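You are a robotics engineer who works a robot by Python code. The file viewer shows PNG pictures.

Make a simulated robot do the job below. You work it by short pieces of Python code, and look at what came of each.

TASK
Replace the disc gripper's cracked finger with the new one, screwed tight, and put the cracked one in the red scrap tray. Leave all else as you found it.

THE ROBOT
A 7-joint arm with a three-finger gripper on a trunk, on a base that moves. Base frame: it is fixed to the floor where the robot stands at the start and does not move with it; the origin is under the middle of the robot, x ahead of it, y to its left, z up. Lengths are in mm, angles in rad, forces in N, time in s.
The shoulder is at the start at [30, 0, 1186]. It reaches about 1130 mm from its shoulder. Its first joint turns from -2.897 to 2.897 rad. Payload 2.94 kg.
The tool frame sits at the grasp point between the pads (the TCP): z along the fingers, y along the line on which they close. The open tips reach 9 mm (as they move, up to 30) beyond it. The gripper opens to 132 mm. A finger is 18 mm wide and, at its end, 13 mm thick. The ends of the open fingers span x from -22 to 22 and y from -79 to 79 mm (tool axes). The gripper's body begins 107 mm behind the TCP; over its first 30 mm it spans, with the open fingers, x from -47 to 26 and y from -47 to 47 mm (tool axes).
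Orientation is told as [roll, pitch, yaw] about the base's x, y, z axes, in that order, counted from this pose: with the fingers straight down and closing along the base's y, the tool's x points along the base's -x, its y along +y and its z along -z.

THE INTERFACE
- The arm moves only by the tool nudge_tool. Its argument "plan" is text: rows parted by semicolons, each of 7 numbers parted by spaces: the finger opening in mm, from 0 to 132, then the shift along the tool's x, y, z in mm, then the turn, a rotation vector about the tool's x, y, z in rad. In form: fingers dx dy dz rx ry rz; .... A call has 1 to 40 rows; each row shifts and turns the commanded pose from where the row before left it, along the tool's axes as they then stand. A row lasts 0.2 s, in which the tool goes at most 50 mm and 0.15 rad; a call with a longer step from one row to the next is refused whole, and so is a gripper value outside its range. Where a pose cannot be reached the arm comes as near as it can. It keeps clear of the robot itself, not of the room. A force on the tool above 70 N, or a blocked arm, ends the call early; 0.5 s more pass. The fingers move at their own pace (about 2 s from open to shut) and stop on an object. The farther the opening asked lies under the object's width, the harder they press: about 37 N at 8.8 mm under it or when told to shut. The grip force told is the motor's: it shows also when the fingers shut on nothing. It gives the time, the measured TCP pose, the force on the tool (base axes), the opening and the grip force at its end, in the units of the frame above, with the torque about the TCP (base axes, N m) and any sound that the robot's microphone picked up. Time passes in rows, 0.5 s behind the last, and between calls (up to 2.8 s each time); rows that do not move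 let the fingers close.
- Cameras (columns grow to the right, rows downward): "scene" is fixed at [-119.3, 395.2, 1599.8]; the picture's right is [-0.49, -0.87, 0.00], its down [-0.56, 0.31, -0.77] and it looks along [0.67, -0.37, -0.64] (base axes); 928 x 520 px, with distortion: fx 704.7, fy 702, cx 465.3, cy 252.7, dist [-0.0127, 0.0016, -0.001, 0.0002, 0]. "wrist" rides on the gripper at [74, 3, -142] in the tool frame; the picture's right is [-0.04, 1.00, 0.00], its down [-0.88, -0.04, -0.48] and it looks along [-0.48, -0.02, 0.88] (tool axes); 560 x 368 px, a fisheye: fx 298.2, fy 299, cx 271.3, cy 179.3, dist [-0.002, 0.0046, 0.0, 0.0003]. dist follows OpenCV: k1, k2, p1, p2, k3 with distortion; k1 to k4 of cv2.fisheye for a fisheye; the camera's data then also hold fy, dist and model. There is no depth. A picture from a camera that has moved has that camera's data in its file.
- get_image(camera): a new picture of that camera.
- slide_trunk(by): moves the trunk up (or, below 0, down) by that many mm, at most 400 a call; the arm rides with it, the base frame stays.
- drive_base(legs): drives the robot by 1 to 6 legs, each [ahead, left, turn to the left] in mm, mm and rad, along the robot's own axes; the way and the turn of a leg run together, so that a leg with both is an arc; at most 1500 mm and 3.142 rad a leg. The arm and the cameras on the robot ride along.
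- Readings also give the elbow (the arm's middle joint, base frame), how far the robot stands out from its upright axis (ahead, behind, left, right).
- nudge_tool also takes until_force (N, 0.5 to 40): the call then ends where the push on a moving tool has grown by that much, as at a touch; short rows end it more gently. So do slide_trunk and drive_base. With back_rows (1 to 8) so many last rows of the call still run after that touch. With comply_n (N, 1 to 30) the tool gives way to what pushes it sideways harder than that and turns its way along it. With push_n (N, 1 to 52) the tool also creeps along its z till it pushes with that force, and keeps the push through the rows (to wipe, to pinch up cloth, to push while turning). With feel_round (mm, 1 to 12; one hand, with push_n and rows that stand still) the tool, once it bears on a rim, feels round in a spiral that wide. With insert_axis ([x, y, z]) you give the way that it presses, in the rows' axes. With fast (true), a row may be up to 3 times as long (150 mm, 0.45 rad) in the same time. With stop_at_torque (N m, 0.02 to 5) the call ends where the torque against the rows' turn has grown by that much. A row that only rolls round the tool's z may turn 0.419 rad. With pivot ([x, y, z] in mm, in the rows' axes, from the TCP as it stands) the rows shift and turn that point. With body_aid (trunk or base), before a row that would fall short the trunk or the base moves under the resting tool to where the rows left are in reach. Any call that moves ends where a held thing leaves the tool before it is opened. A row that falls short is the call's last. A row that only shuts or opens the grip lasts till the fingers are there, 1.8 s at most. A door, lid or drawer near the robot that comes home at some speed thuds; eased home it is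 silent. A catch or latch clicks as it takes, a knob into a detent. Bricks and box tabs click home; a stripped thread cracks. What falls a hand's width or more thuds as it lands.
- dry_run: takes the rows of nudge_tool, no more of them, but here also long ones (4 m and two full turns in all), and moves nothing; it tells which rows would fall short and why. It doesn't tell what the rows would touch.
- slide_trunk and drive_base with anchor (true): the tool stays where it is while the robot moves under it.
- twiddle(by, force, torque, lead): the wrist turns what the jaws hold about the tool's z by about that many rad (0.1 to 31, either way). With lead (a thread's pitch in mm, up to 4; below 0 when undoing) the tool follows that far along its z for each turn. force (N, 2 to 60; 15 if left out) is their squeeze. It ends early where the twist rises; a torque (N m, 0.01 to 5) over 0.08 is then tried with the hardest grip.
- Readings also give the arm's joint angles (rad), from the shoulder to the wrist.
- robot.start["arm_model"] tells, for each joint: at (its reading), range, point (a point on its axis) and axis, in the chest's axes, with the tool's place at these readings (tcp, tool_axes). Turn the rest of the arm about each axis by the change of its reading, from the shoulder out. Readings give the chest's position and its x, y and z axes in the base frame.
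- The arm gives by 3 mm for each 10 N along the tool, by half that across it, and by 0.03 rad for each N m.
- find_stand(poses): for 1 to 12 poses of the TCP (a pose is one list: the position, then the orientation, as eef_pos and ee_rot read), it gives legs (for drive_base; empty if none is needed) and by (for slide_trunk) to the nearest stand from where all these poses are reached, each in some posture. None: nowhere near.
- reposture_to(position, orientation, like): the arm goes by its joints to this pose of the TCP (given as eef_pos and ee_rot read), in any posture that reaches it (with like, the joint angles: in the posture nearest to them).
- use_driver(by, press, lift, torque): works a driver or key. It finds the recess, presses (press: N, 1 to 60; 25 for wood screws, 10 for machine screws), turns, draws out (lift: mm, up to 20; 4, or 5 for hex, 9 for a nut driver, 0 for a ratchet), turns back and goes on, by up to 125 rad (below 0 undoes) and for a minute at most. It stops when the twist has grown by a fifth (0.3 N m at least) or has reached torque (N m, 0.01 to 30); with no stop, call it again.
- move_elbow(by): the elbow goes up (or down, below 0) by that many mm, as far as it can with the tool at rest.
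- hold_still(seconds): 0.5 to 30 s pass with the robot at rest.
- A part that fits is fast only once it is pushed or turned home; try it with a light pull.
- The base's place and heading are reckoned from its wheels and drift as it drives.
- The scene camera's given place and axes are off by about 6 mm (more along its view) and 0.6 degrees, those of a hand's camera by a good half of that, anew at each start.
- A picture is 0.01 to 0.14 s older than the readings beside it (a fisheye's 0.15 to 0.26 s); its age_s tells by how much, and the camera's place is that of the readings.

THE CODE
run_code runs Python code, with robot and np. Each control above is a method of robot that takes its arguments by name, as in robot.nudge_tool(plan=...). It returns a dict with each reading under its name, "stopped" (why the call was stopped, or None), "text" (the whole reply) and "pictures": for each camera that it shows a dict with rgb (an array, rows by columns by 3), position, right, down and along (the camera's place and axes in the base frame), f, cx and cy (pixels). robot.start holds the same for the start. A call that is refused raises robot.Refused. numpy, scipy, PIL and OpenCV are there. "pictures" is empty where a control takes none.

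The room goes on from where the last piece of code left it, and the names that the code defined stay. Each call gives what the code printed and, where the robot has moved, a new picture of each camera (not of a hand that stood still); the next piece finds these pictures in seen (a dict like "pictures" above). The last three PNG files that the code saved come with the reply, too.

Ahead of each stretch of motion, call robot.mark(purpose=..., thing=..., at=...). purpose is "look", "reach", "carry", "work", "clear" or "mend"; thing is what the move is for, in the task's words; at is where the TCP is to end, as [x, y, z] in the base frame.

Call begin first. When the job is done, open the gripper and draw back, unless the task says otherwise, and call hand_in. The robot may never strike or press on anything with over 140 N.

Request:
begin()

```text
The code runs in /workdir/runs/start0.
time_s: 0.0
eef_pos: [371.3, -334.3, 1088.6]
ee_rot: [0.003, 0.002, -0.001]
contact_force: [0.1, 0.0, -0.5]
moment: [0.01, -0.05, 0.01]
grip_width: 131.9
grasp_force: 0.0
joint angles: [0.777, 0.0, 0.436, 1.84, 0.002, 0.866, -0.778]
elbow: [124.9, -92.2, 1597.1]
trunk travel left (down, up): [-250.0, 290.0]
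robot x, y, heading: [1.7, -1.1, -0.002]
stands out: [437.0, 270.0, 270.0, 422.0]
chest position: [3.1, -0.7, 1185.6]
chest axes: [[1.0, 0.0, -0.0027], [0.0, 1.0, 0.0012], [0.0027, -0.0012, 1.0]]
at 0 s; pictures: scene, wrist
```

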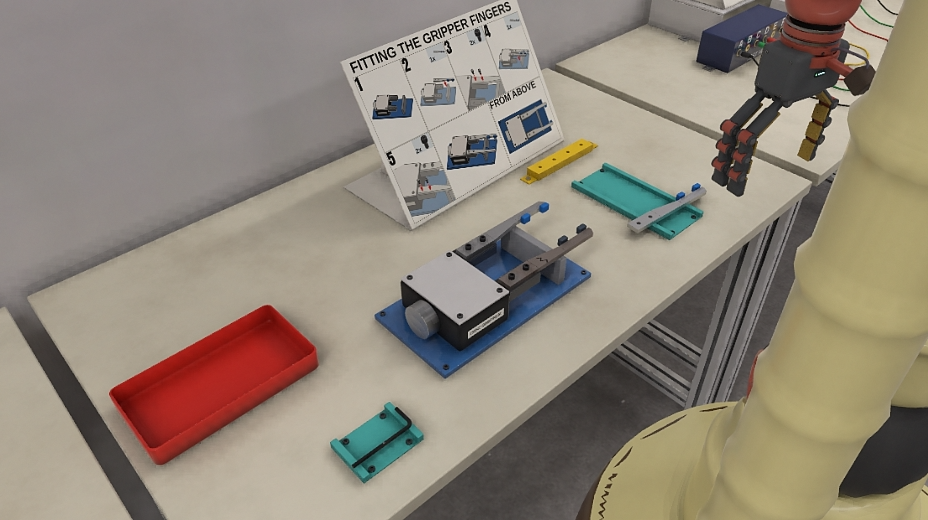

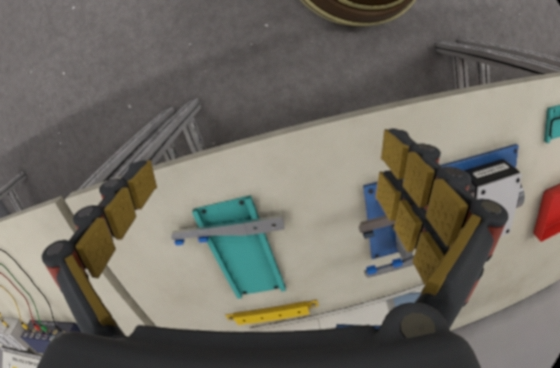

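```python
import numpy as np, cv2
from PIL import Image
s=robot.start
print({k:(v if k not in('pictures','text') else None) for k,v in s.items()})
for c,p in s['pictures'].items():
    print(c,{k:v for k,v in p.items() if k!='rgb'})
def crop(rgb,box,sc,name):
    im=Image.fromarray(rgb).crop(box); im=im.resize((im.width*sc,im.height*sc),Image.LANCZOS); im.save(name)
rgb=s['pictures']['scene']['rgb']
crop(rgb,(330,0,580,235),5,'a.png')
crop(rgb,(360,180,620,390),5,'b.png')
crop(rgb,(310,385,450,495),8,'c.png')
```

```text
{'stopped': None, 'text': None, 'time_s': 0.0, 'eef_pos': [371.3, -334.3, 1088.6], 'ee_rot': [0.003, 0.002, -0.001], 'contact_force': [0.1, 0.0, -0.5], 'moment': [0.01, -0.05, 0.01], 'grip_width': 131.9, 'grasp_force': 0.0, 'joint angles': [0.777, 0.0, 0.436, 1.84, 0.002, 0.866, -0.778], 'elbow': [124.9, -92.2, 1597.1], 'trunk travel left (down, up)': [-250.0, 290.0], 'robot x, y, heading': [1.7, -1.1, -0.002], 'stands out': [437.0, 270.0, 270.0, 422.0], 'chest position': [3.1, -0.7, 1185.6], 'chest axes': [[1.0, 0.0, -0.0027], [0.0, 1.0, 0.0012], [0.0027, -0.0012, 1.0]], 'pictures': None, 'arm_model': {'at': [0.77702, -0.00052, 0.43563, 1.83958, 0.00122, 0.86568, -0.77772], 'range': [[-2.86234, 2.86234], [-1.46608, 2.05949], [-0.45379, 1.65806], [0.03491, 2.56563], [-2.86234, 2.86234], [-2.00713, 2.00713], [-3.00197, 3.00197]], 'point': [[27.2, 1.2, -176.9], [26.7, 1.4, 1.1], [26.1, 1.8, 224.7], [119.6, -90.5, 410.4], [210.8, -180.0, 356.9], [363.9, -330.3, 175.9], [364.2, -330.4, 105.9]], 'axis': [[0.0027, -0.0012, -1.0], [0.7011, 0.7131, 0.0011], [0.7011, 0.7131, 0.0011], [0.7011, 0.7131, 0.0011], [0.5454, -0.5353, -0.645], [0.7017, 0.7125, 0.002], [0.0043, -0.0015, -1.0]], 'slides': [False, False, False, False, False, False, False], 'tcp': [365.0, -330.7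, -92.1], 'tool_axes': [[-1.0, 0.0, -0.0043], [0.0, 1.0, -0.0015], [0.0043, -0.0015, -1.0]]}}
scene {'position': array([-119.3,  395.2, 1599.8]), 'right': array([-0.4867, -0.8736,  0.    ]), 'down': array([-0.5616,  0.3128, -0.766 ]), 'along': array([ 0.6692, -0.3728, -0.6428]), 'f': 704.7, 'cx': 465.3, 'cy': 252.7, 'fy': 702.0, 'dist': array([-0.0127,  0.0016, -0.001 ,  0.0002,  0.    ]), 'model': 'radial', 'age_s': 0.02}
wrist {'position': array([ 296.5, -330.4, 1232.5]), 'right': array([ 0.0429,  0.9991, -0.    ]), 'down': array([ 0.8787, -0.0378,  0.476 ]), 'along': array([ 0.4754, -0.0205, -0.8795]), 'f': 298.2, 'cx': 271.3, 'cy': 179.3, 'fy': 299.0, 'dist': array([-0.002 ,  0.0046,  0.    ,  0.0003]), 'model': 'fisheye', 'age_s': 0.26}
at 0 s; pictures: a.png, b.png, c.png
```

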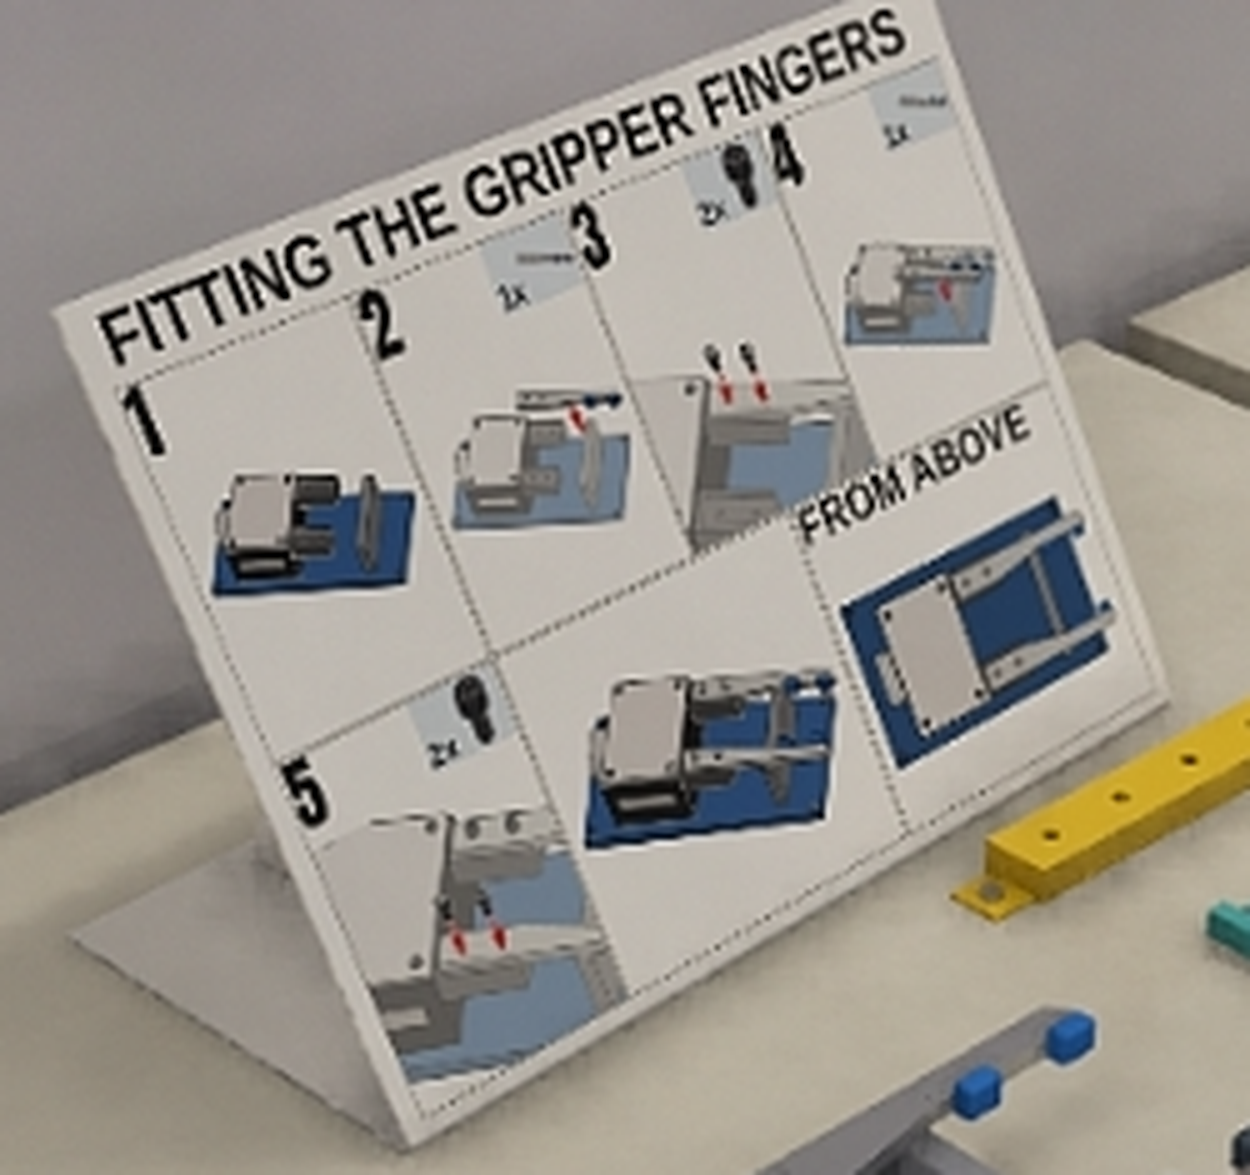

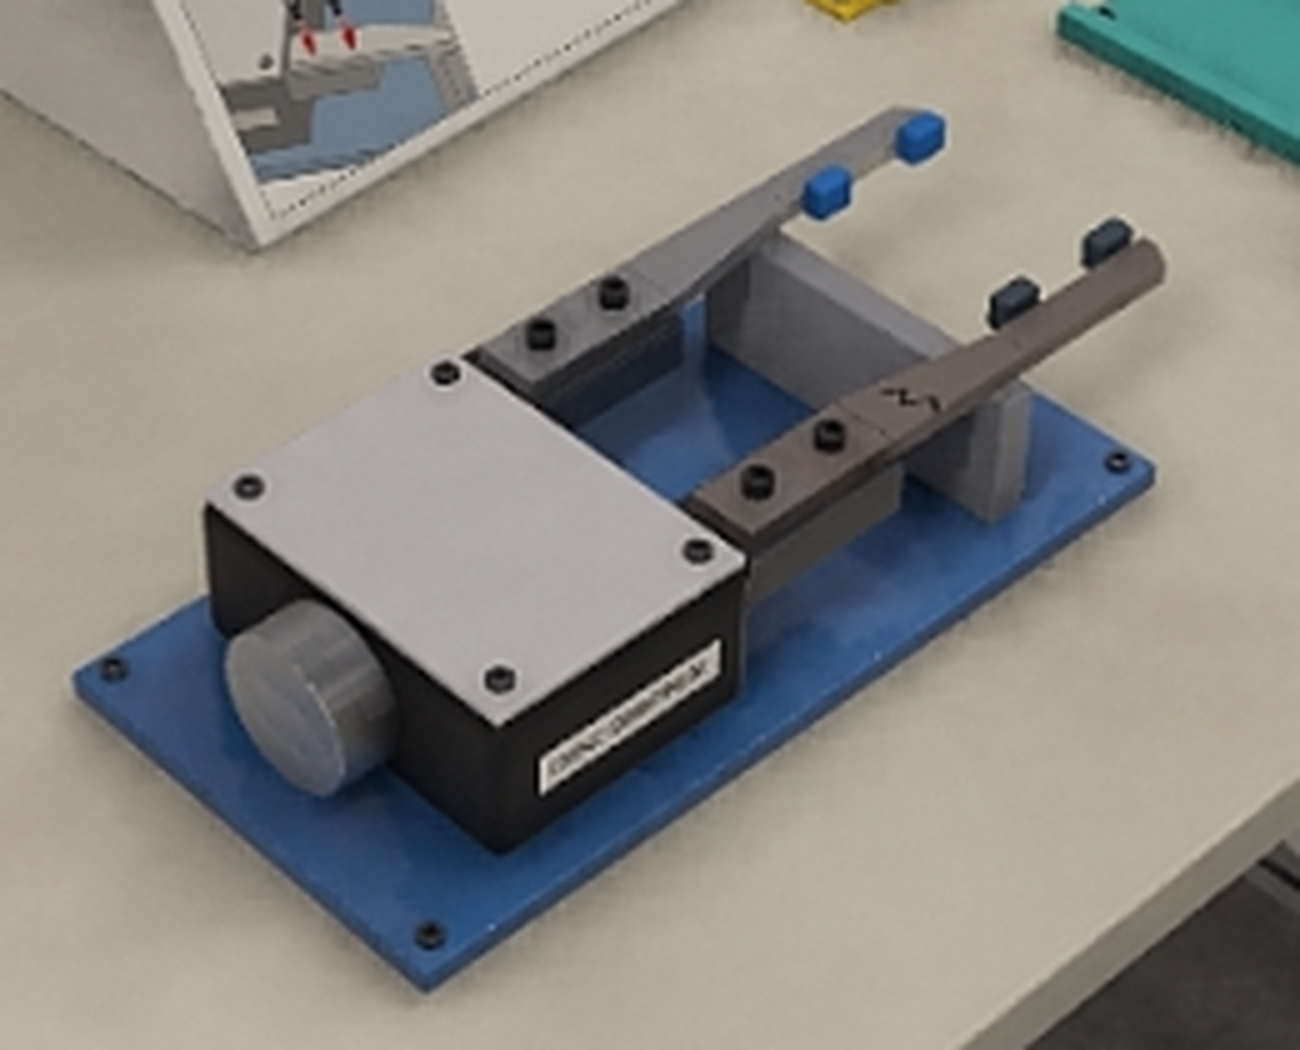

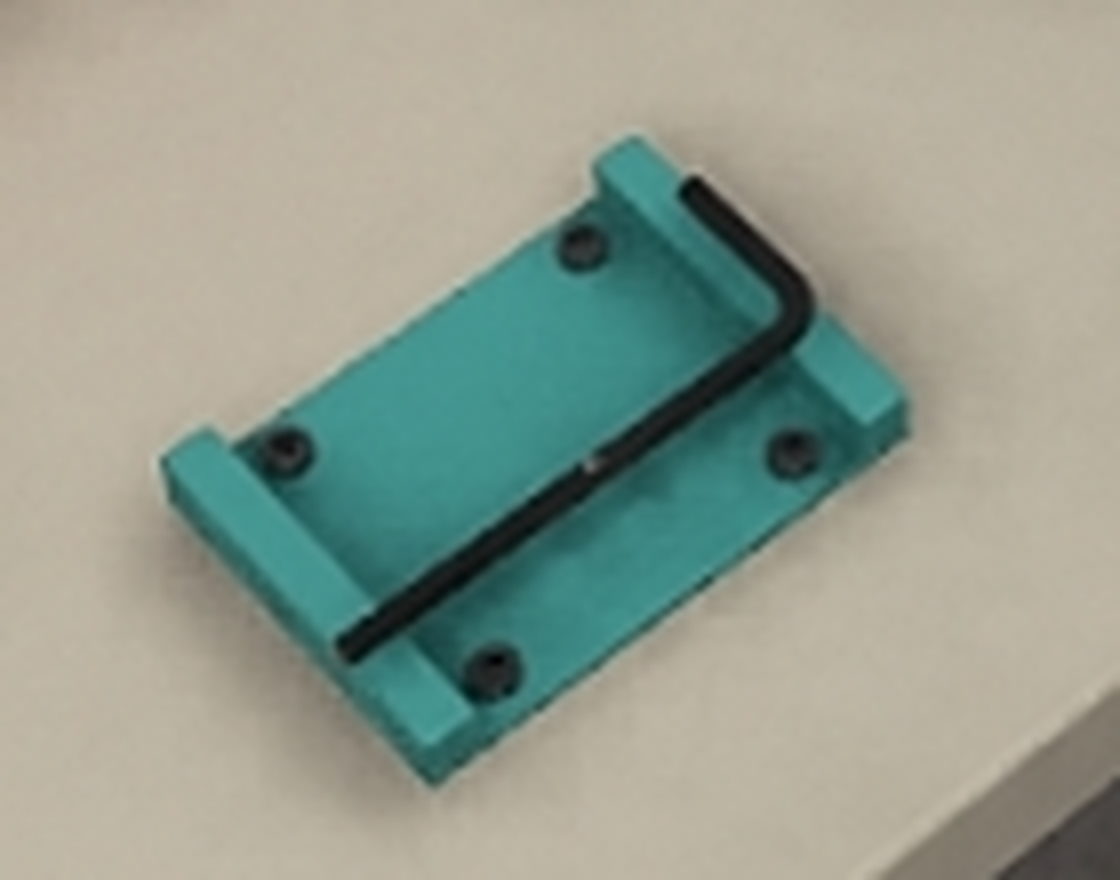

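```python
crop(rgb,(505,125,725,250),6,'a.png')
w=s['pictures']['wrist']['rgb']
crop(w,(150,170,350,345),6,'b.png')
crop(w,(340,90,560,300),5,'c.png')
```

```text
at 0 s; pictures: a.png, b.png, c.png
```

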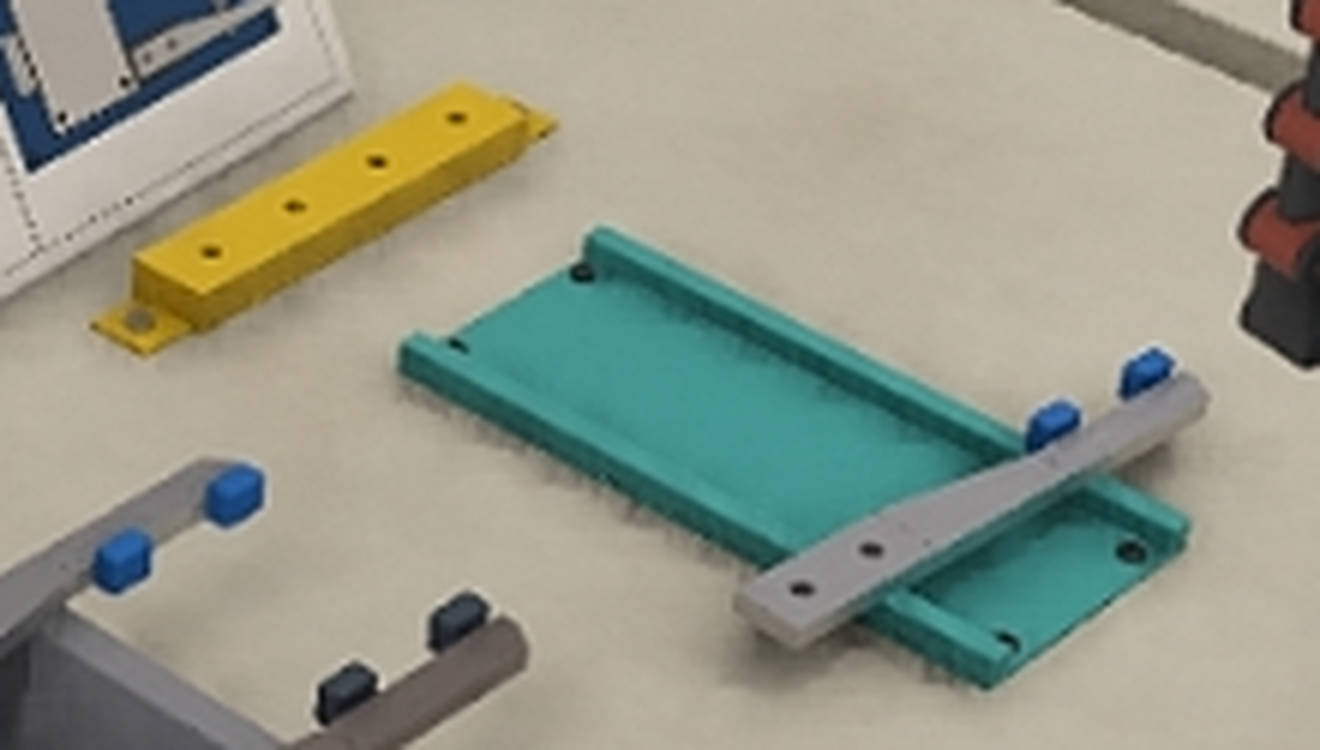

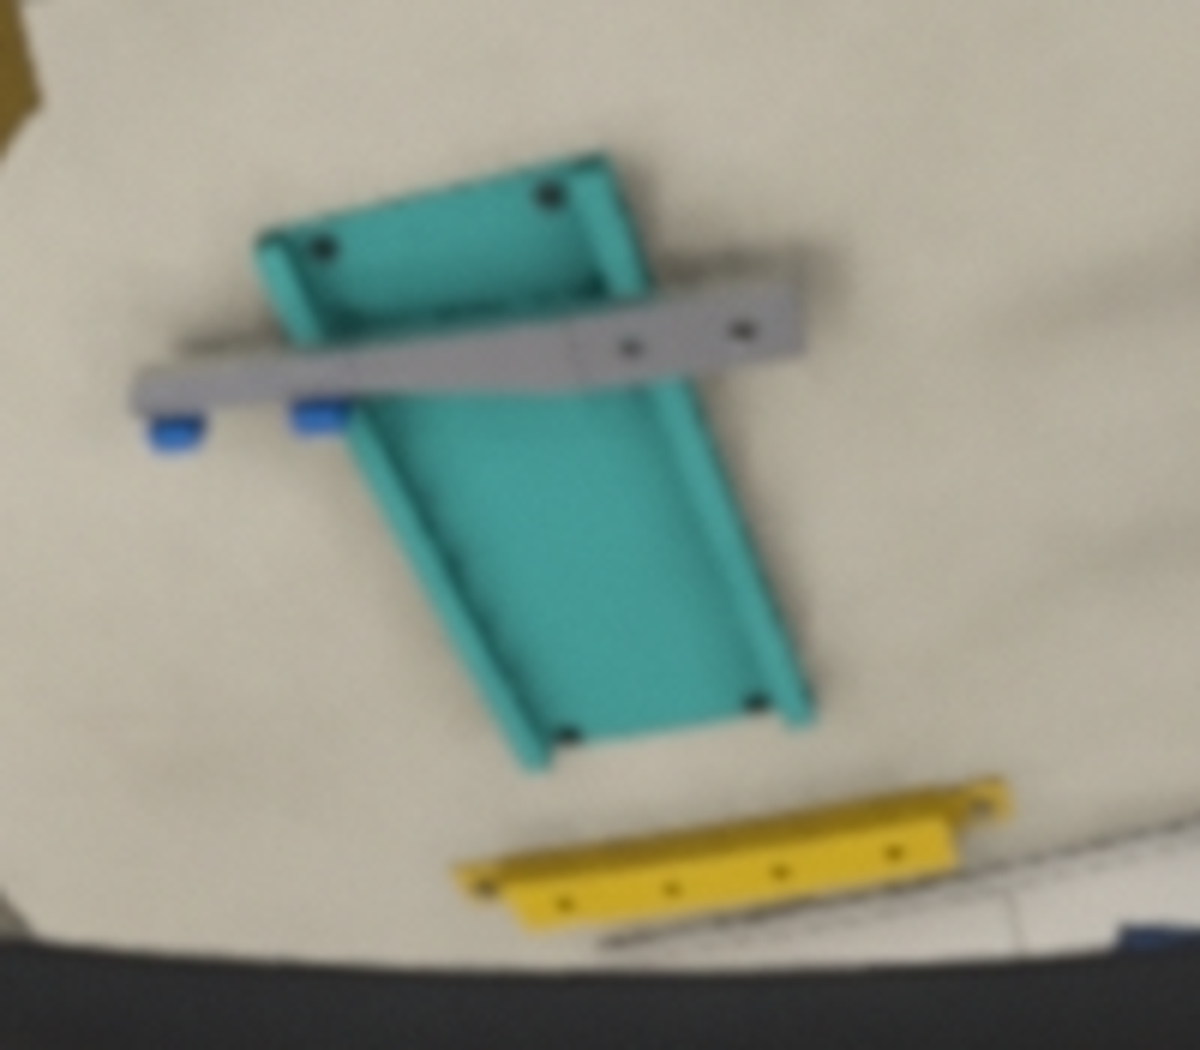

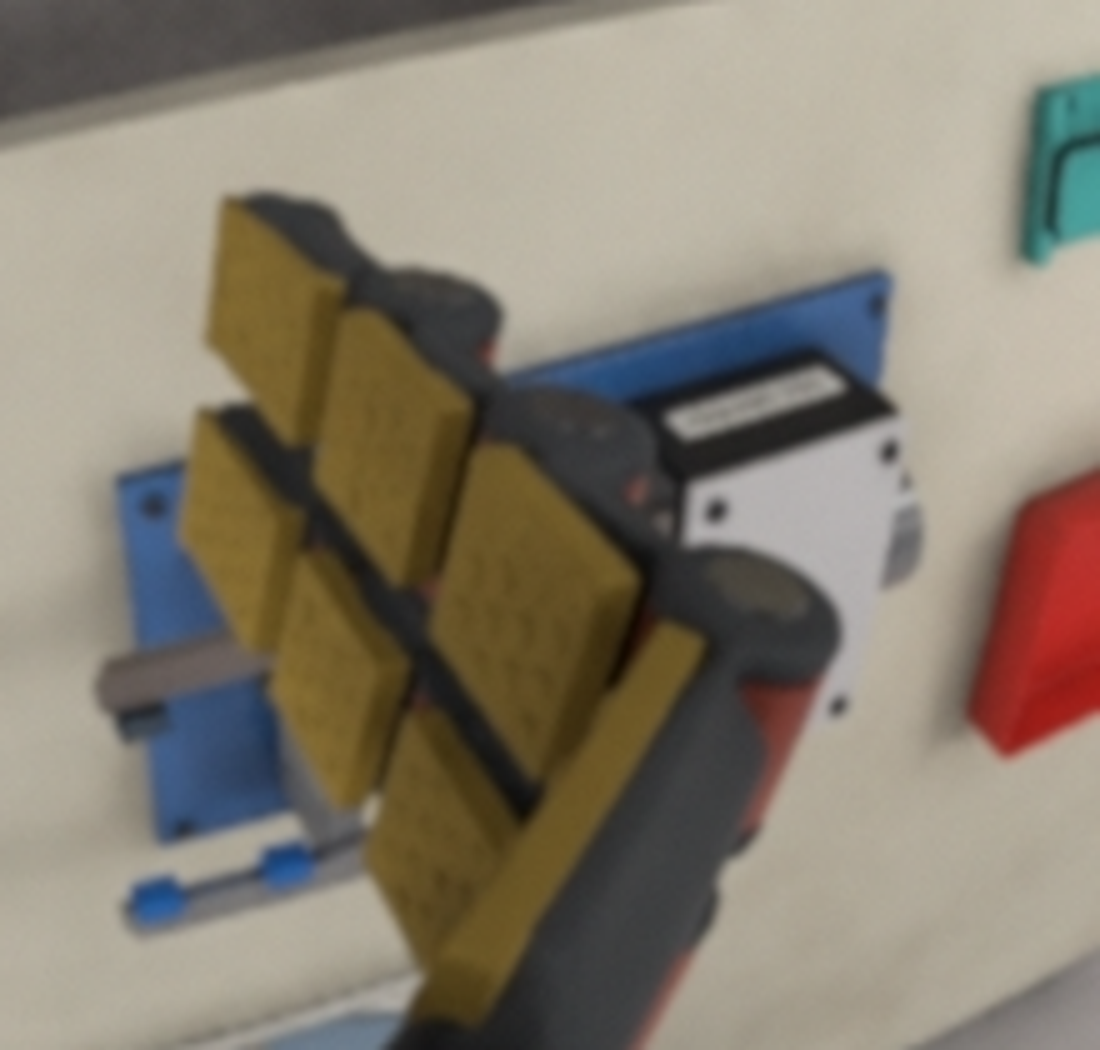

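```python
from scipy.spatial.transform import Rotation as Rot
def ray(p,u,v):
    K=np.array([[p['f'],0,p['cx']],[0,p['fy'],p['cy']],[0,0,1.]])
    pt=np.array([[[u,v]]],float)
    if p['model']=='fisheye': n=cv2.fisheye.undistortPoints(pt,K,np.array(p['dist'],float))[0,0]
    else: n=cv2.undistortPoints(pt,K,np.array(p['dist'],float))[0,0]
    d=n[0]*np.array(p['right'])+n[1]*np.array(p['down'])+np.array(p['along'])
    return np.array(p['position'],float),d/np.linalg.norm(d)
def proj(p,X):
    X=np.atleast_2d(np.array(X,float))-p['position']
    c=X@np.array([p['right'],p['down'],p['along']]).T
    K=np.array([[p['f'],0,p['cx']],[0,p['fy'],p['cy']],[0,0,1.]])
    if p['model']=='fisheye':
        r=np.hypot(c[:,0],c[:,1]); th=np.arctan2(r,c[:,2]); k=p['dist']
        td=th*(1+k[0]*th**2+k[1]*th**4+k[2]*th**6+k[3]*th**8)
        return np.c_[p['f']*td*c[:,0]/np.maximum(r,1e-9)+p['cx'],p['fy']*td*c[:,1]/np.maximum(r,1e-9)+p['cy']]
    return cv2.projectPoints(c,np.zeros(3),np.zeros(3),K,np.array(p['dist'],float))[0][:,0]
def tri(rs):
    A=np.zeros((3,3));b=np.zeros(3)
    for o,d in rs:
        M=np.eye(3)-np.outer(d,d);A+=M;b+=M@o
    X=np.linalg.solve(A,b)
    return X,[round(float(np.linalg.norm(np.cross(X-o,d))),1) for o,d in rs]
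def onz(p,u,v,z):
    o,d=ray(p,u,v);return o+d*(z-o[2])/d[2]
def un(org,sc,uv): return (org[0]+(uv[0]+.5)/sc-.5,org[1]+(uv[1]+.5)/sc-.5)
S0=s['pictures']['scene'];W0=s['pictures']['wrist']
np.set_printoptions(precision=2,suppress=True,linewidth=150)
A=lambda *uv:un((505,125),6,uv);B=lambda *uv:un((150,170),6,uv);C=lambda *uv:un((360,180),5,uv);D=lambda *uv:un((340,90),5,uv)
pairs={'nh1':(A(802,589),B(741,330)),'nh2':(A(871,549),B(630,347)),'y1':(A(211,251),B(895,853)),'y2':(A(295,206),B(781,872)),'y3':(A(377,162),B(672,889)),'y4':(A(457,118),B(565,904)),
'r1':(A(1131,552),B(321,248)),'r2':(A(1008,640),B(549,195)),'r3':(A(582,272),B(568,735)),'r4':(A(458,345),B(757,703)),
'p1':(C(1119,462),D(152,505)),'p2':(C(430,935),D(877,305)),'c1':(C(697,551),D(716,511)),'c2':(C(499,679),D(889,452)),'c3':(C(249,487),D(838,706)),
'pad1':(C(920,135),D(157,898)),'pad2':(C(826,190),D(287,864))}
for k,(a,b) in pairs.items(): print(k,*tri([ray(S0,*a),ray(W0,*b)]))
```

```text
nh1 [ 582.96 -339.95  853.12] [0.2, 0.2]
nh2 [ 587.51 -369.71  853.48] [0.0, 0.0]
y1 [ 822.53 -294.94  848.72] [1.0, 1.0]
y2 [ 833.16 -335.36  847.51] [1.0, 1.0]
y3 [ 842.34 -374.91  847.56] [1.0, 1.0]
y4 [ 851.8  -414.83  847.74] [0.9, 0.9]
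r1 [ 564.06 -453.68  837.04] [0.0, 0.0]
r2 [ 546.48 -388.62  840.66] [0.2, 0.2]
r3 [ 768.41 -405.76  835.24] [0.2, 0.2]
r4 [ 749.12 -341.13  839.11] [0.1, 0.1]
p1 [ 532.21 -185.75  844.69] [0.6, 0.6]
p2 [464.45 102.44 845.14] [1.4, 1.4]
c1 [509.24 -10.27 904.11] [0.8, 0.8]
c2 [491.38  64.96 904.28] [1.0, 1.0]
c3 [598.32  90.61 904.06] [1.5, 1.5]
pad1 [ 648.5  -182.21  902.31] [0.2, 0.2]
pad2 [ 638.07 -138.01  902.75] [0.5, 0.5]
at 0 s; pictures: none, as the robot has not moved
```

```python
def avg(cam,n=8):
    ps=[robot.get_image(camera=cam)['pictures'][cam] for i in range(n)]
    p=dict(ps[-1]);p['rgb']=np.mean([q['rgb'].astype(float) for q in ps],0).round().astype(np.uint8);return p
S0=avg('scene');W0=avg('wrist')
E=lambda *uv:un((310,385),8,uv)
for k,uv,z in [('keytip',E(343,652),850),('keybend',E(815,308),850),('keyshort',E(690,183),850),('railA1',E(160,462),848),('railA2',E(205,425),848),('railA3',E(428,745),848),('railA4',E(475,712),848),('railB1',E(592,162),848),('railB2',E(635,132),848),('railB3',E(868,425),848),('railB4',E(908,395),848),('foot',E(435,788),830),('foot2',E(912,432),830),
 ('s1',C(758,478),906),('s2',C(829,431),906),('o1',C(541,330),906),('o2',C(613,289),906),('tray1',(110,392),865),('tray2',(270,305),865),('tray3',(318,350),865),('tray4',(157,452),865),('edge1',(390,519),830),('edge2',(810,183),830),('sign1',(412,228),830),('sign2',(565,141),830)]:
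    print(k,onz(S0,*uv,z))
crop(S0['rgb'],(320,395,435,490),10,'a.png')
crop(S0['rgb'],(470,215,600,310),10,'b.png')
crop(S0['rgb'],(690,60,860,205),7,'c.png')
```

```text
keytip [373.78 277.75 850.  ]
keybend [396.2  187.27 850.  ]
keyshort [428.61 194.34 850.  ]
railA1 [421.06 289.55 848.  ]
railA2 [424.16 280.84 848.  ]
railA3 [353.89 272.37 848.  ]
railA4 [355.68 263.95 848.  ]
railB1 [441.83 206.14 848.  ]
railB2 [444.04 197.37 848.  ]
railB3 [373.26 189.18 848.  ]
railB4 [375.27 181.11 848.  ]
foot [357.79 271.41 830.  ]
foot2 [380.38 178.62 830.  ]
s1 [524.74 -41.11 906.  ]
s2 [532.37 -70.93 906.  ]
o1 [616.12 -18.93 906.  ]
o2 [622.88 -48.67 906.  ]
tray1 [622.8 517.1 865. ]
tray2 [680.92 282.88 865.  ]
tray3 [560.52 251.46 865.  ]
tray4 [497.27 480.74 865.  ]
edge1 [298.97 263.26 830.  ]
edge2 [ 541.23 -735.3   830.  ]
sign1 [787.9   -1.95 830.  ]
sign2 [ 899.88 -411.92  830.  ]
at 0 s; pictures: a.png, b.png, c.png
```

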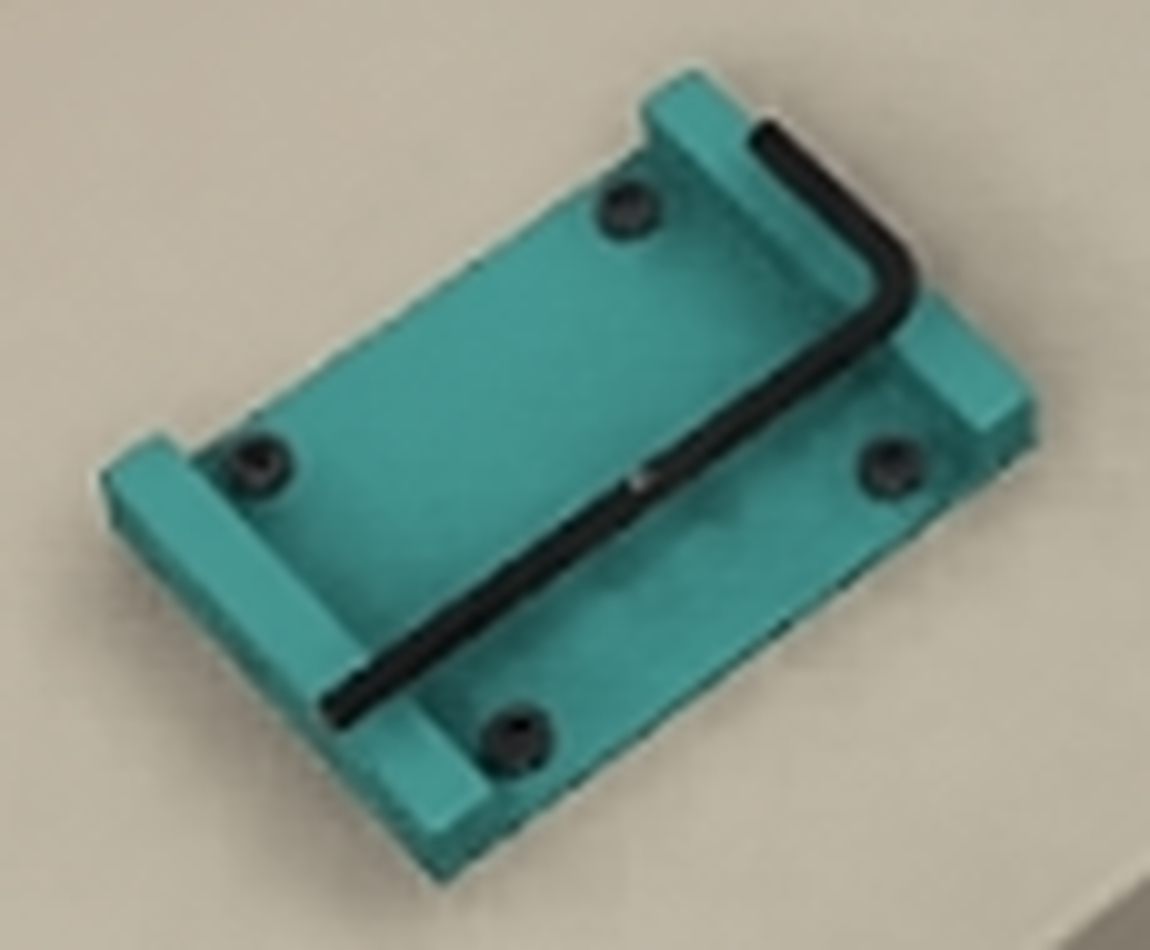

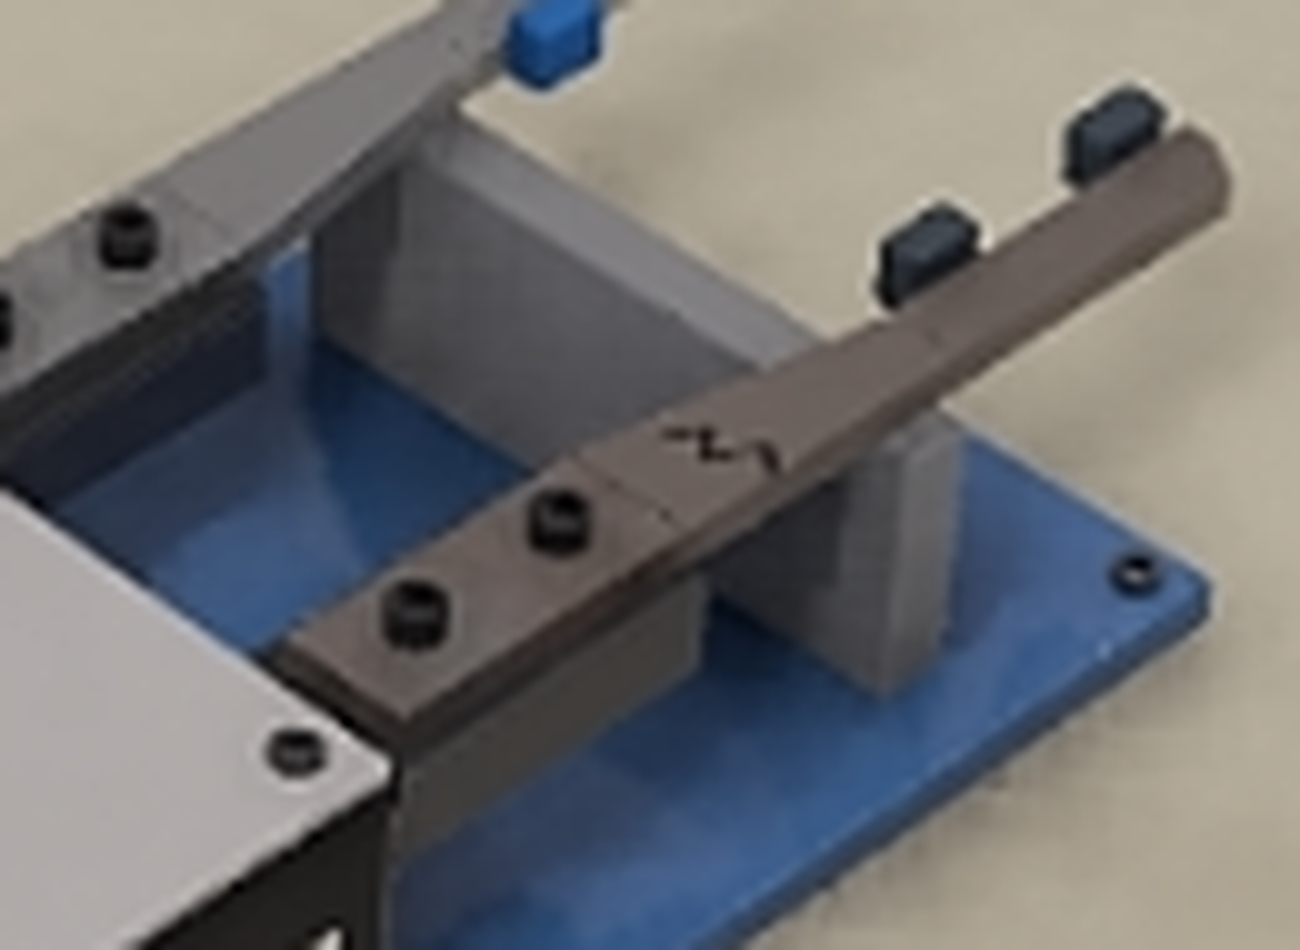

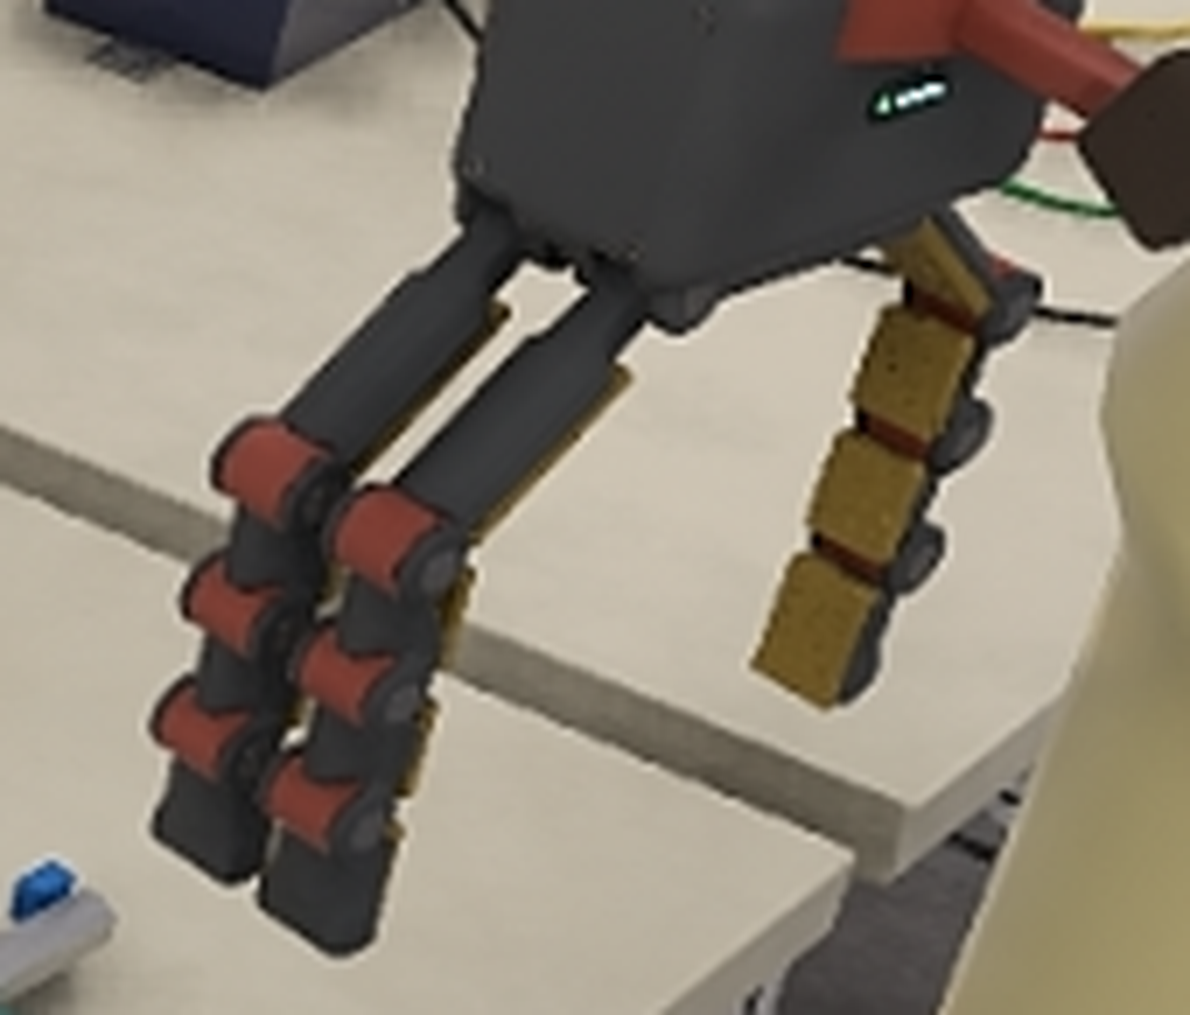

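```python
from scipy.optimize import least_squares
R0=np.diag([-1.,1,-1])
def Rm(rpy): return Rot.from_euler('xyz',rpy).as_matrix()@R0
def rpy(R): return Rot.from_matrix(R@R0.T).as_euler('xyz')
def rv(v): return Rot.from_rotvec(v).as_matrix()
def RZ(d): return rv([0,0,np.radians(d)])
def tool(yaw,pitch=0,roll=0):  # yaw about base z, then pitch about tool y (positive: z swings toward tool +x), roll about tool x
    return RZ(yaw)@R0@rv([0,np.radians(pitch),0])@rv([np.radians(roll),0,0])
am=s['arm_model'];AX=np.array(am['axis']);AX/=np.linalg.norm(AX,axis=1)[:,None];PT=np.array(am['point']);Q0=np.array(am['at']);RG=np.array(am['range'])
def fk(q,chest):
    R=np.eye(3);t=np.zeros(3);pts=[]
    for i in range(7):
        pts.append(R@PT[i]+t+chest)
        Ri=rv(AX[i]*(q[i]-Q0[i]));t=t+R@(PT[i]-Ri@PT[i]);R=R@Ri
    return R@np.array(am['tcp'])+t+chest,R@np.array(am['tool_axes']).T,np.array(pts)
def ik(p,R,chest,q0):
    def f(q):
        a,b,_=fk(q,chest);return np.r_[a-p,300*Rot.from_matrix(b@R.T).as_rotvec(),0.5*(q-q0)]
    r=least_squares(f,np.clip(q0,RG[:,0]+1e-3,RG[:,1]-1e-3),bounds=(RG[:,0],RG[:,1]));return r.x,np.linalg.norm(r.fun[:6])
poses={'key':([388,215,868],tool(-76,20)),'yins':([800,-295,905],tool(0,-70)),'yins2':([810,-335,905],tool(14,-70)),'yv':([822,-295,935],tool(-76)),'yv2':([833,-335,880],tool(0)),'yv3':([842,-375,880],tool(0)),'s1':([525,-41,1000],tool(0)),'s1b':([525,-41,930],tool(0)),'nf':([595,-400,875],tool(-76)),'tray':([590,380,880],tool(-76))}
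for st in [(0,0),(60,-80),(70,-120)]:
    print(st)
    ch=np.array([st[0]+3,st[1],1185.6])
    for k,(p,R) in poses.items():
        q0=Q0.copy();q0[0]=-np.arctan2(p[1]-st[1],p[0]-st[0]-30);q0[6]=0
        q,e=ik(np.array(p,float),R,ch,q0);print('  ',k,q,round(e,1))
r=robot.find_stand(poses=[list(p)+list(rpy(R)) for p,R in poses.values()]);print(r['text'])
```

```text
(0, 0)
   key [-0.32  0.18  0.76  1.92  0.97  0.43  0.73] 0.0
   yins [ 0.52  0.77  0.59  1.34 -0.67 -0.85  0.29] 0.0
   yins2 [ 0.64  0.98  0.36  1.25 -1.15 -0.92  0.54] 0.0
   yv [ 0.36  1.27 -0.    0.6   0.    1.28  0.97] 0.0
   yv2 [ 0.4   1.62 -0.18  0.28  0.    1.42 -0.4 ] 4.3
   yv3 [ 0.43  1.62 -0.18  0.28 -0.    1.38 -0.43] 22.5
   s1 [ 0.09  0.14  0.52  1.79  0.    0.69 -0.09] 0.0
   s1b [ 0.09  0.24  0.59  1.76  0.    0.56 -0.09] 0.0
   nf [ 0.62  0.76  0.37  1.23 -0.    0.78  0.71] 0.0
   tray [-0.59  0.71  0.39  1.29  0.    0.75  1.92] 0.0
(60, -80)
   key [-0.57  0.1   0.84  1.92  1.14  0.37  0.8 ] 0.0
   yins [ 0.44  0.56  0.81  1.47 -0.51 -0.96  0.15] 0.0
   yins2 [ 0.59  0.76  0.56  1.44 -0.99 -0.99  0.33] 0.0
   yv [0.29 0.89 0.22 1.02 0.   1.01 1.04] 0.0
   yv2 [ 0.33  1.04  0.19  0.92  0.    1.   -0.33] 0.0
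   yv3 [ 0.38  1.13  0.13  0.82  0.    1.06 -0.38] 0.0
   s1 [-0.09  0.02  0.56  1.94  0.    0.63  0.08] 0.0
   s1b [-0.09  0.11  0.64  1.91  0.    0.48  0.08] 0.0
   nf [ 0.57  0.53  0.51  1.49 -0.    0.61  0.76] 0.0
   tray [-0.74  0.71  0.39  1.28  0.    0.76  2.07] 0.0
(70, -120)
   key [-0.67  0.14  0.81  1.9   1.17  0.35  0.87] 0.0
   yins [ 0.38  0.5   0.89  1.5  -0.43 -0.98  0.12] 0.0
   yins2 [ 0.54  0.69  0.64  1.49 -0.91 -1.    0.27] 0.0
   yv [0.24 0.83 0.26 1.1  0.   0.96 1.09] 0.0
   yv2 [ 0.29  0.96  0.24  1.    0.    0.94 -0.29] 0.0
   yv3 [ 0.33  1.04  0.19  0.92  0.    0.99 -0.33] 0.0
   s1 [-0.18  0.01  0.56  1.95  0.    0.63  0.18] 0.0
   s1b [-0.18  0.1   0.64  1.92  0.    0.48  0.18] 0.0
   nf [ 0.52  0.47  0.55  1.56 -0.    0.57  0.81] 0.0
   tray [-0.79  0.77  0.36  1.22  0.    0.8   2.12] 0.0
legs: [[150.0, -150.0, 0.0]]
by: 0.0
at 0 s; pictures: scene, wrist
```

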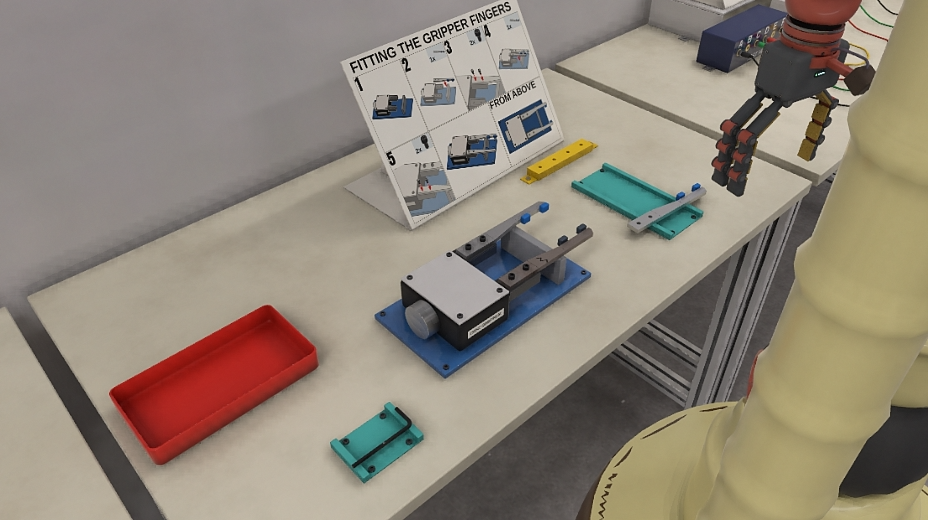

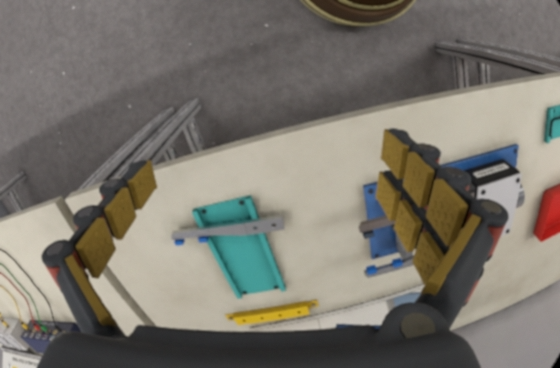

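```python
from scipy.interpolate import CubicSpline
from scipy.spatial.transform import RotationSpline
last={'r':s};LOG=[];VIEWS={}
def st(r=None):
    r=r or last['r'];return np.array(r['eef_pos'],float),Rm(r['ee_rot'])
def rep(r):
    last['r']=r;LOG.append({k:v for k,v in r.items() if k!='pictures'})
    print('t',r['time_s'],'pos',r['eef_pos'],'rot',r['ee_rot'],'F',r['contact_force'],'M',r['moment'],'w',r['grip_width'],'gf',r['grasp_force'],'stop',r['stopped'])
    known=('time_s','eef_pos','ee_rot','contact_force','moment','grip_width','grasp_force','joint angles','elbow','trunk travel','robot x','stands out','chest ')
    for l in r['text'].split('\n'):
        if not l.startswith(known): print('   |',l)
    return r
def rows_from(ps,Rs,gs,p0,Rc):
    out=[]
    for p,R,g in zip(ps,Rs,gs):
        d=Rc.T@(p-p0);w=Rot.from_matrix(Rc.T@R).as_rotvec()
        out.append('%.1f %.3f %.3f %.3f %.5f %.5f %.5f'%(g,*d,*w));p0,Rc=p,R
    return out
def path(wps,g,vmax=42,wmax=0.13,start=None,nmin=2):
    # smooth path through waypoints [(p,R)], eased in and out
    p0,Rc=start or st()
    P=np.array([p0]+[np.array(w[0],float) for w in wps]);Rs=[Rc]+[w[1] for w in wps]
    seg=[max(np.linalg.norm(P[i+1]-P[i])/vmax,np.linalg.norm(Rot.from_matrix(Rs[i].T@Rs[i+1]).as_rotvec())/wmax,1e-3) for i in range(len(wps))]
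    T=np.r_[0,np.cumsum(seg)]
    from scipy.interpolate import PchipInterpolator
    cs=PchipInterpolator(T,P) if len(T)>2 else (lambda t:P[0]+np.outer(t/T[-1],P[1]-P[0]))
    from scipy.spatial.transform import Slerp
    rs=Slerp(T,Rot.from_matrix(np.array(Rs)))
    n=max(nmin,int(np.ceil(T[-1])))
    while True:
        u=(np.arange(n)+.5)/n;v=np.minimum(1,np.minimum(u,1-u)/0.25+0.12);t=np.clip(np.cumsum(v)/v.sum()*T[-1],0,T[-1])
        ps=cs(t);RR=rs(t).as_matrix()
        dp=np.linalg.norm(np.diff(np.vstack([p0,ps]),axis=0),axis=1).max()
        dw=max(np.linalg.norm(Rot.from_matrix(a.T@b).as_rotvec()) for a,b in zip([Rc]+list(RR[:-1]),RR))
        if dp<=vmax*1.12 and dw<=wmax*1.12: break
        n+=1
    gs=[g]*n if np.isscalar(g) else [g[0] if (i+1)/n<g[2] else g[1] for i in range(n)]
    return rows_from(ps,RR,gs,p0,Rc)
def go(wps,g,vmax=42,wmax=0.13,extra=[],nmin=2,**kw):
    return rep(robot.nudge_tool(plan=';'.join(path(wps,g,vmax,wmax,nmin=nmin)+extra),**kw))
def dry(wps,g=50,**kw): print(robot.dry_run(plan=';'.join(path(wps,g,**kw)))['text'])
def view(name,n=4):
    rr=[robot.get_image(camera='wrist') for i in range(n)]
    p=dict(rr[-1]['pictures']['wrist']);p['rgb']=np.mean([r['pictures']['wrist']['rgb'].astype(float) for r in rr],0).round().astype(np.uint8)
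    if 'eef_pos' in rr[-1]: last['r']=rr[-1]
    p['tcp'],p['R']=st();p['scene']=avg('scene',n);VIEWS[name]=p;return p
robot.mark(purpose='reach',thing='hex key',at=[441,-444,1089])
r=rep(robot.drive_base(legs=[[70,-110,0]]));print(r['text'])
print(robot.get_image(camera='wrist').keys())
v=view('A');Image.fromarray(v['rgb']).resize((1400,920),Image.LANCZOS).save('a.png')
```

```text
t 1.7 pos [443.5, -446.9, 1088.7] rot [0.005, 0.003, -0.001] F [-0.2, -0.3, -0.3] M [0.02, 0.04, -0.03] w 131.9 gf 0.1 stop None
time_s: 1.7
eef_pos: [443.5, -446.9, 1088.7]
ee_rot: [0.005, 0.003, -0.001]
contact_force: [-0.2, -0.3, -0.3]
moment: [0.02, 0.04, -0.03]
grip_width: 131.9
grasp_force: 0.1
joint angles: [0.777, 0.003, 0.435, 1.836, 0.002, 0.869, -0.778]
elbow: [197.5, -204.9, 1595.7]
trunk travel left (down, up): [-250.0, 290.0]
robot x, y, heading: [69.6, -113.7, -0.002]
stands out: [439.0, 294.0, 270.0, 424.0]
chest position: [74.6, -114.6, 1185.2]
chest axes: [[1.0, -0.0001, -0.0035], [0.0001, 1.0, 0.0023], [0.0035, -0.0023, 1.0]]
dict_keys(['stopped', 'text', 'taken', 'pictures'])
at 2 s; pictures: scene, wrist, a.png
```

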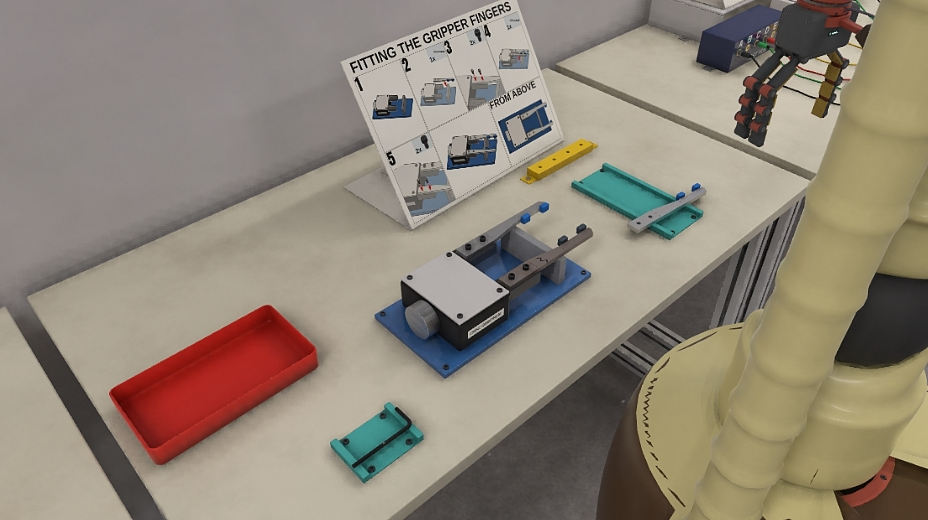

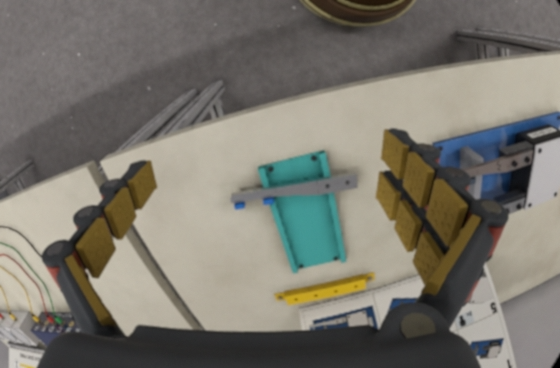

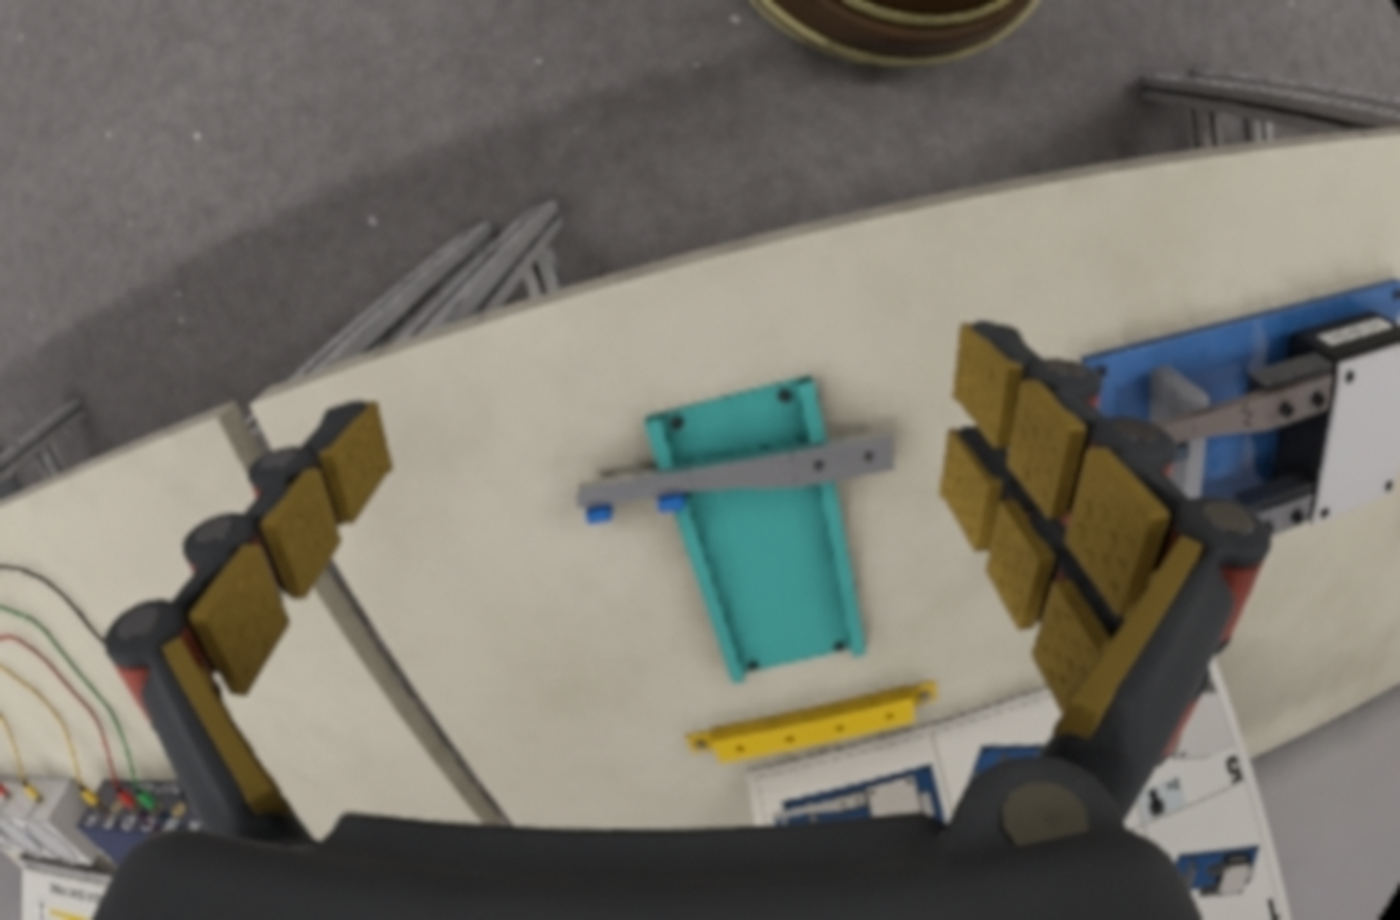

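```python
robot.mark(purpose='reach',thing='hex key',at=[475,-70,1000])
go([([475,-70,1000],tool(-35,5))],132)
def big(p,name='a.png',box=None,sc=2.5):
    im=Image.fromarray(p['rgb'])
    if box: im=im.crop(box)
    im.resize((int(im.width*sc),int(im.height*sc)),Image.LANCZOS).save(name)
v=view('B');big(v);print(last['r']['joint angles'])
```

```text
t 5.0 pos [473.2, -66.4, 1002.5] rot [-0.004, 0.082, -0.611] F [-1.2, 0.8, -0.7] M [-0.01, -0.01, -0.01] w 131.9 gf 0.0 stop None
   | joints allow a turn about the tool's z of: [2.269, -3.491]
[-0.084, -0.089, 0.567, 2.061, 0.08, 0.668, 0.628]
at 5 s; pictures: scene, wrist, a.png
```

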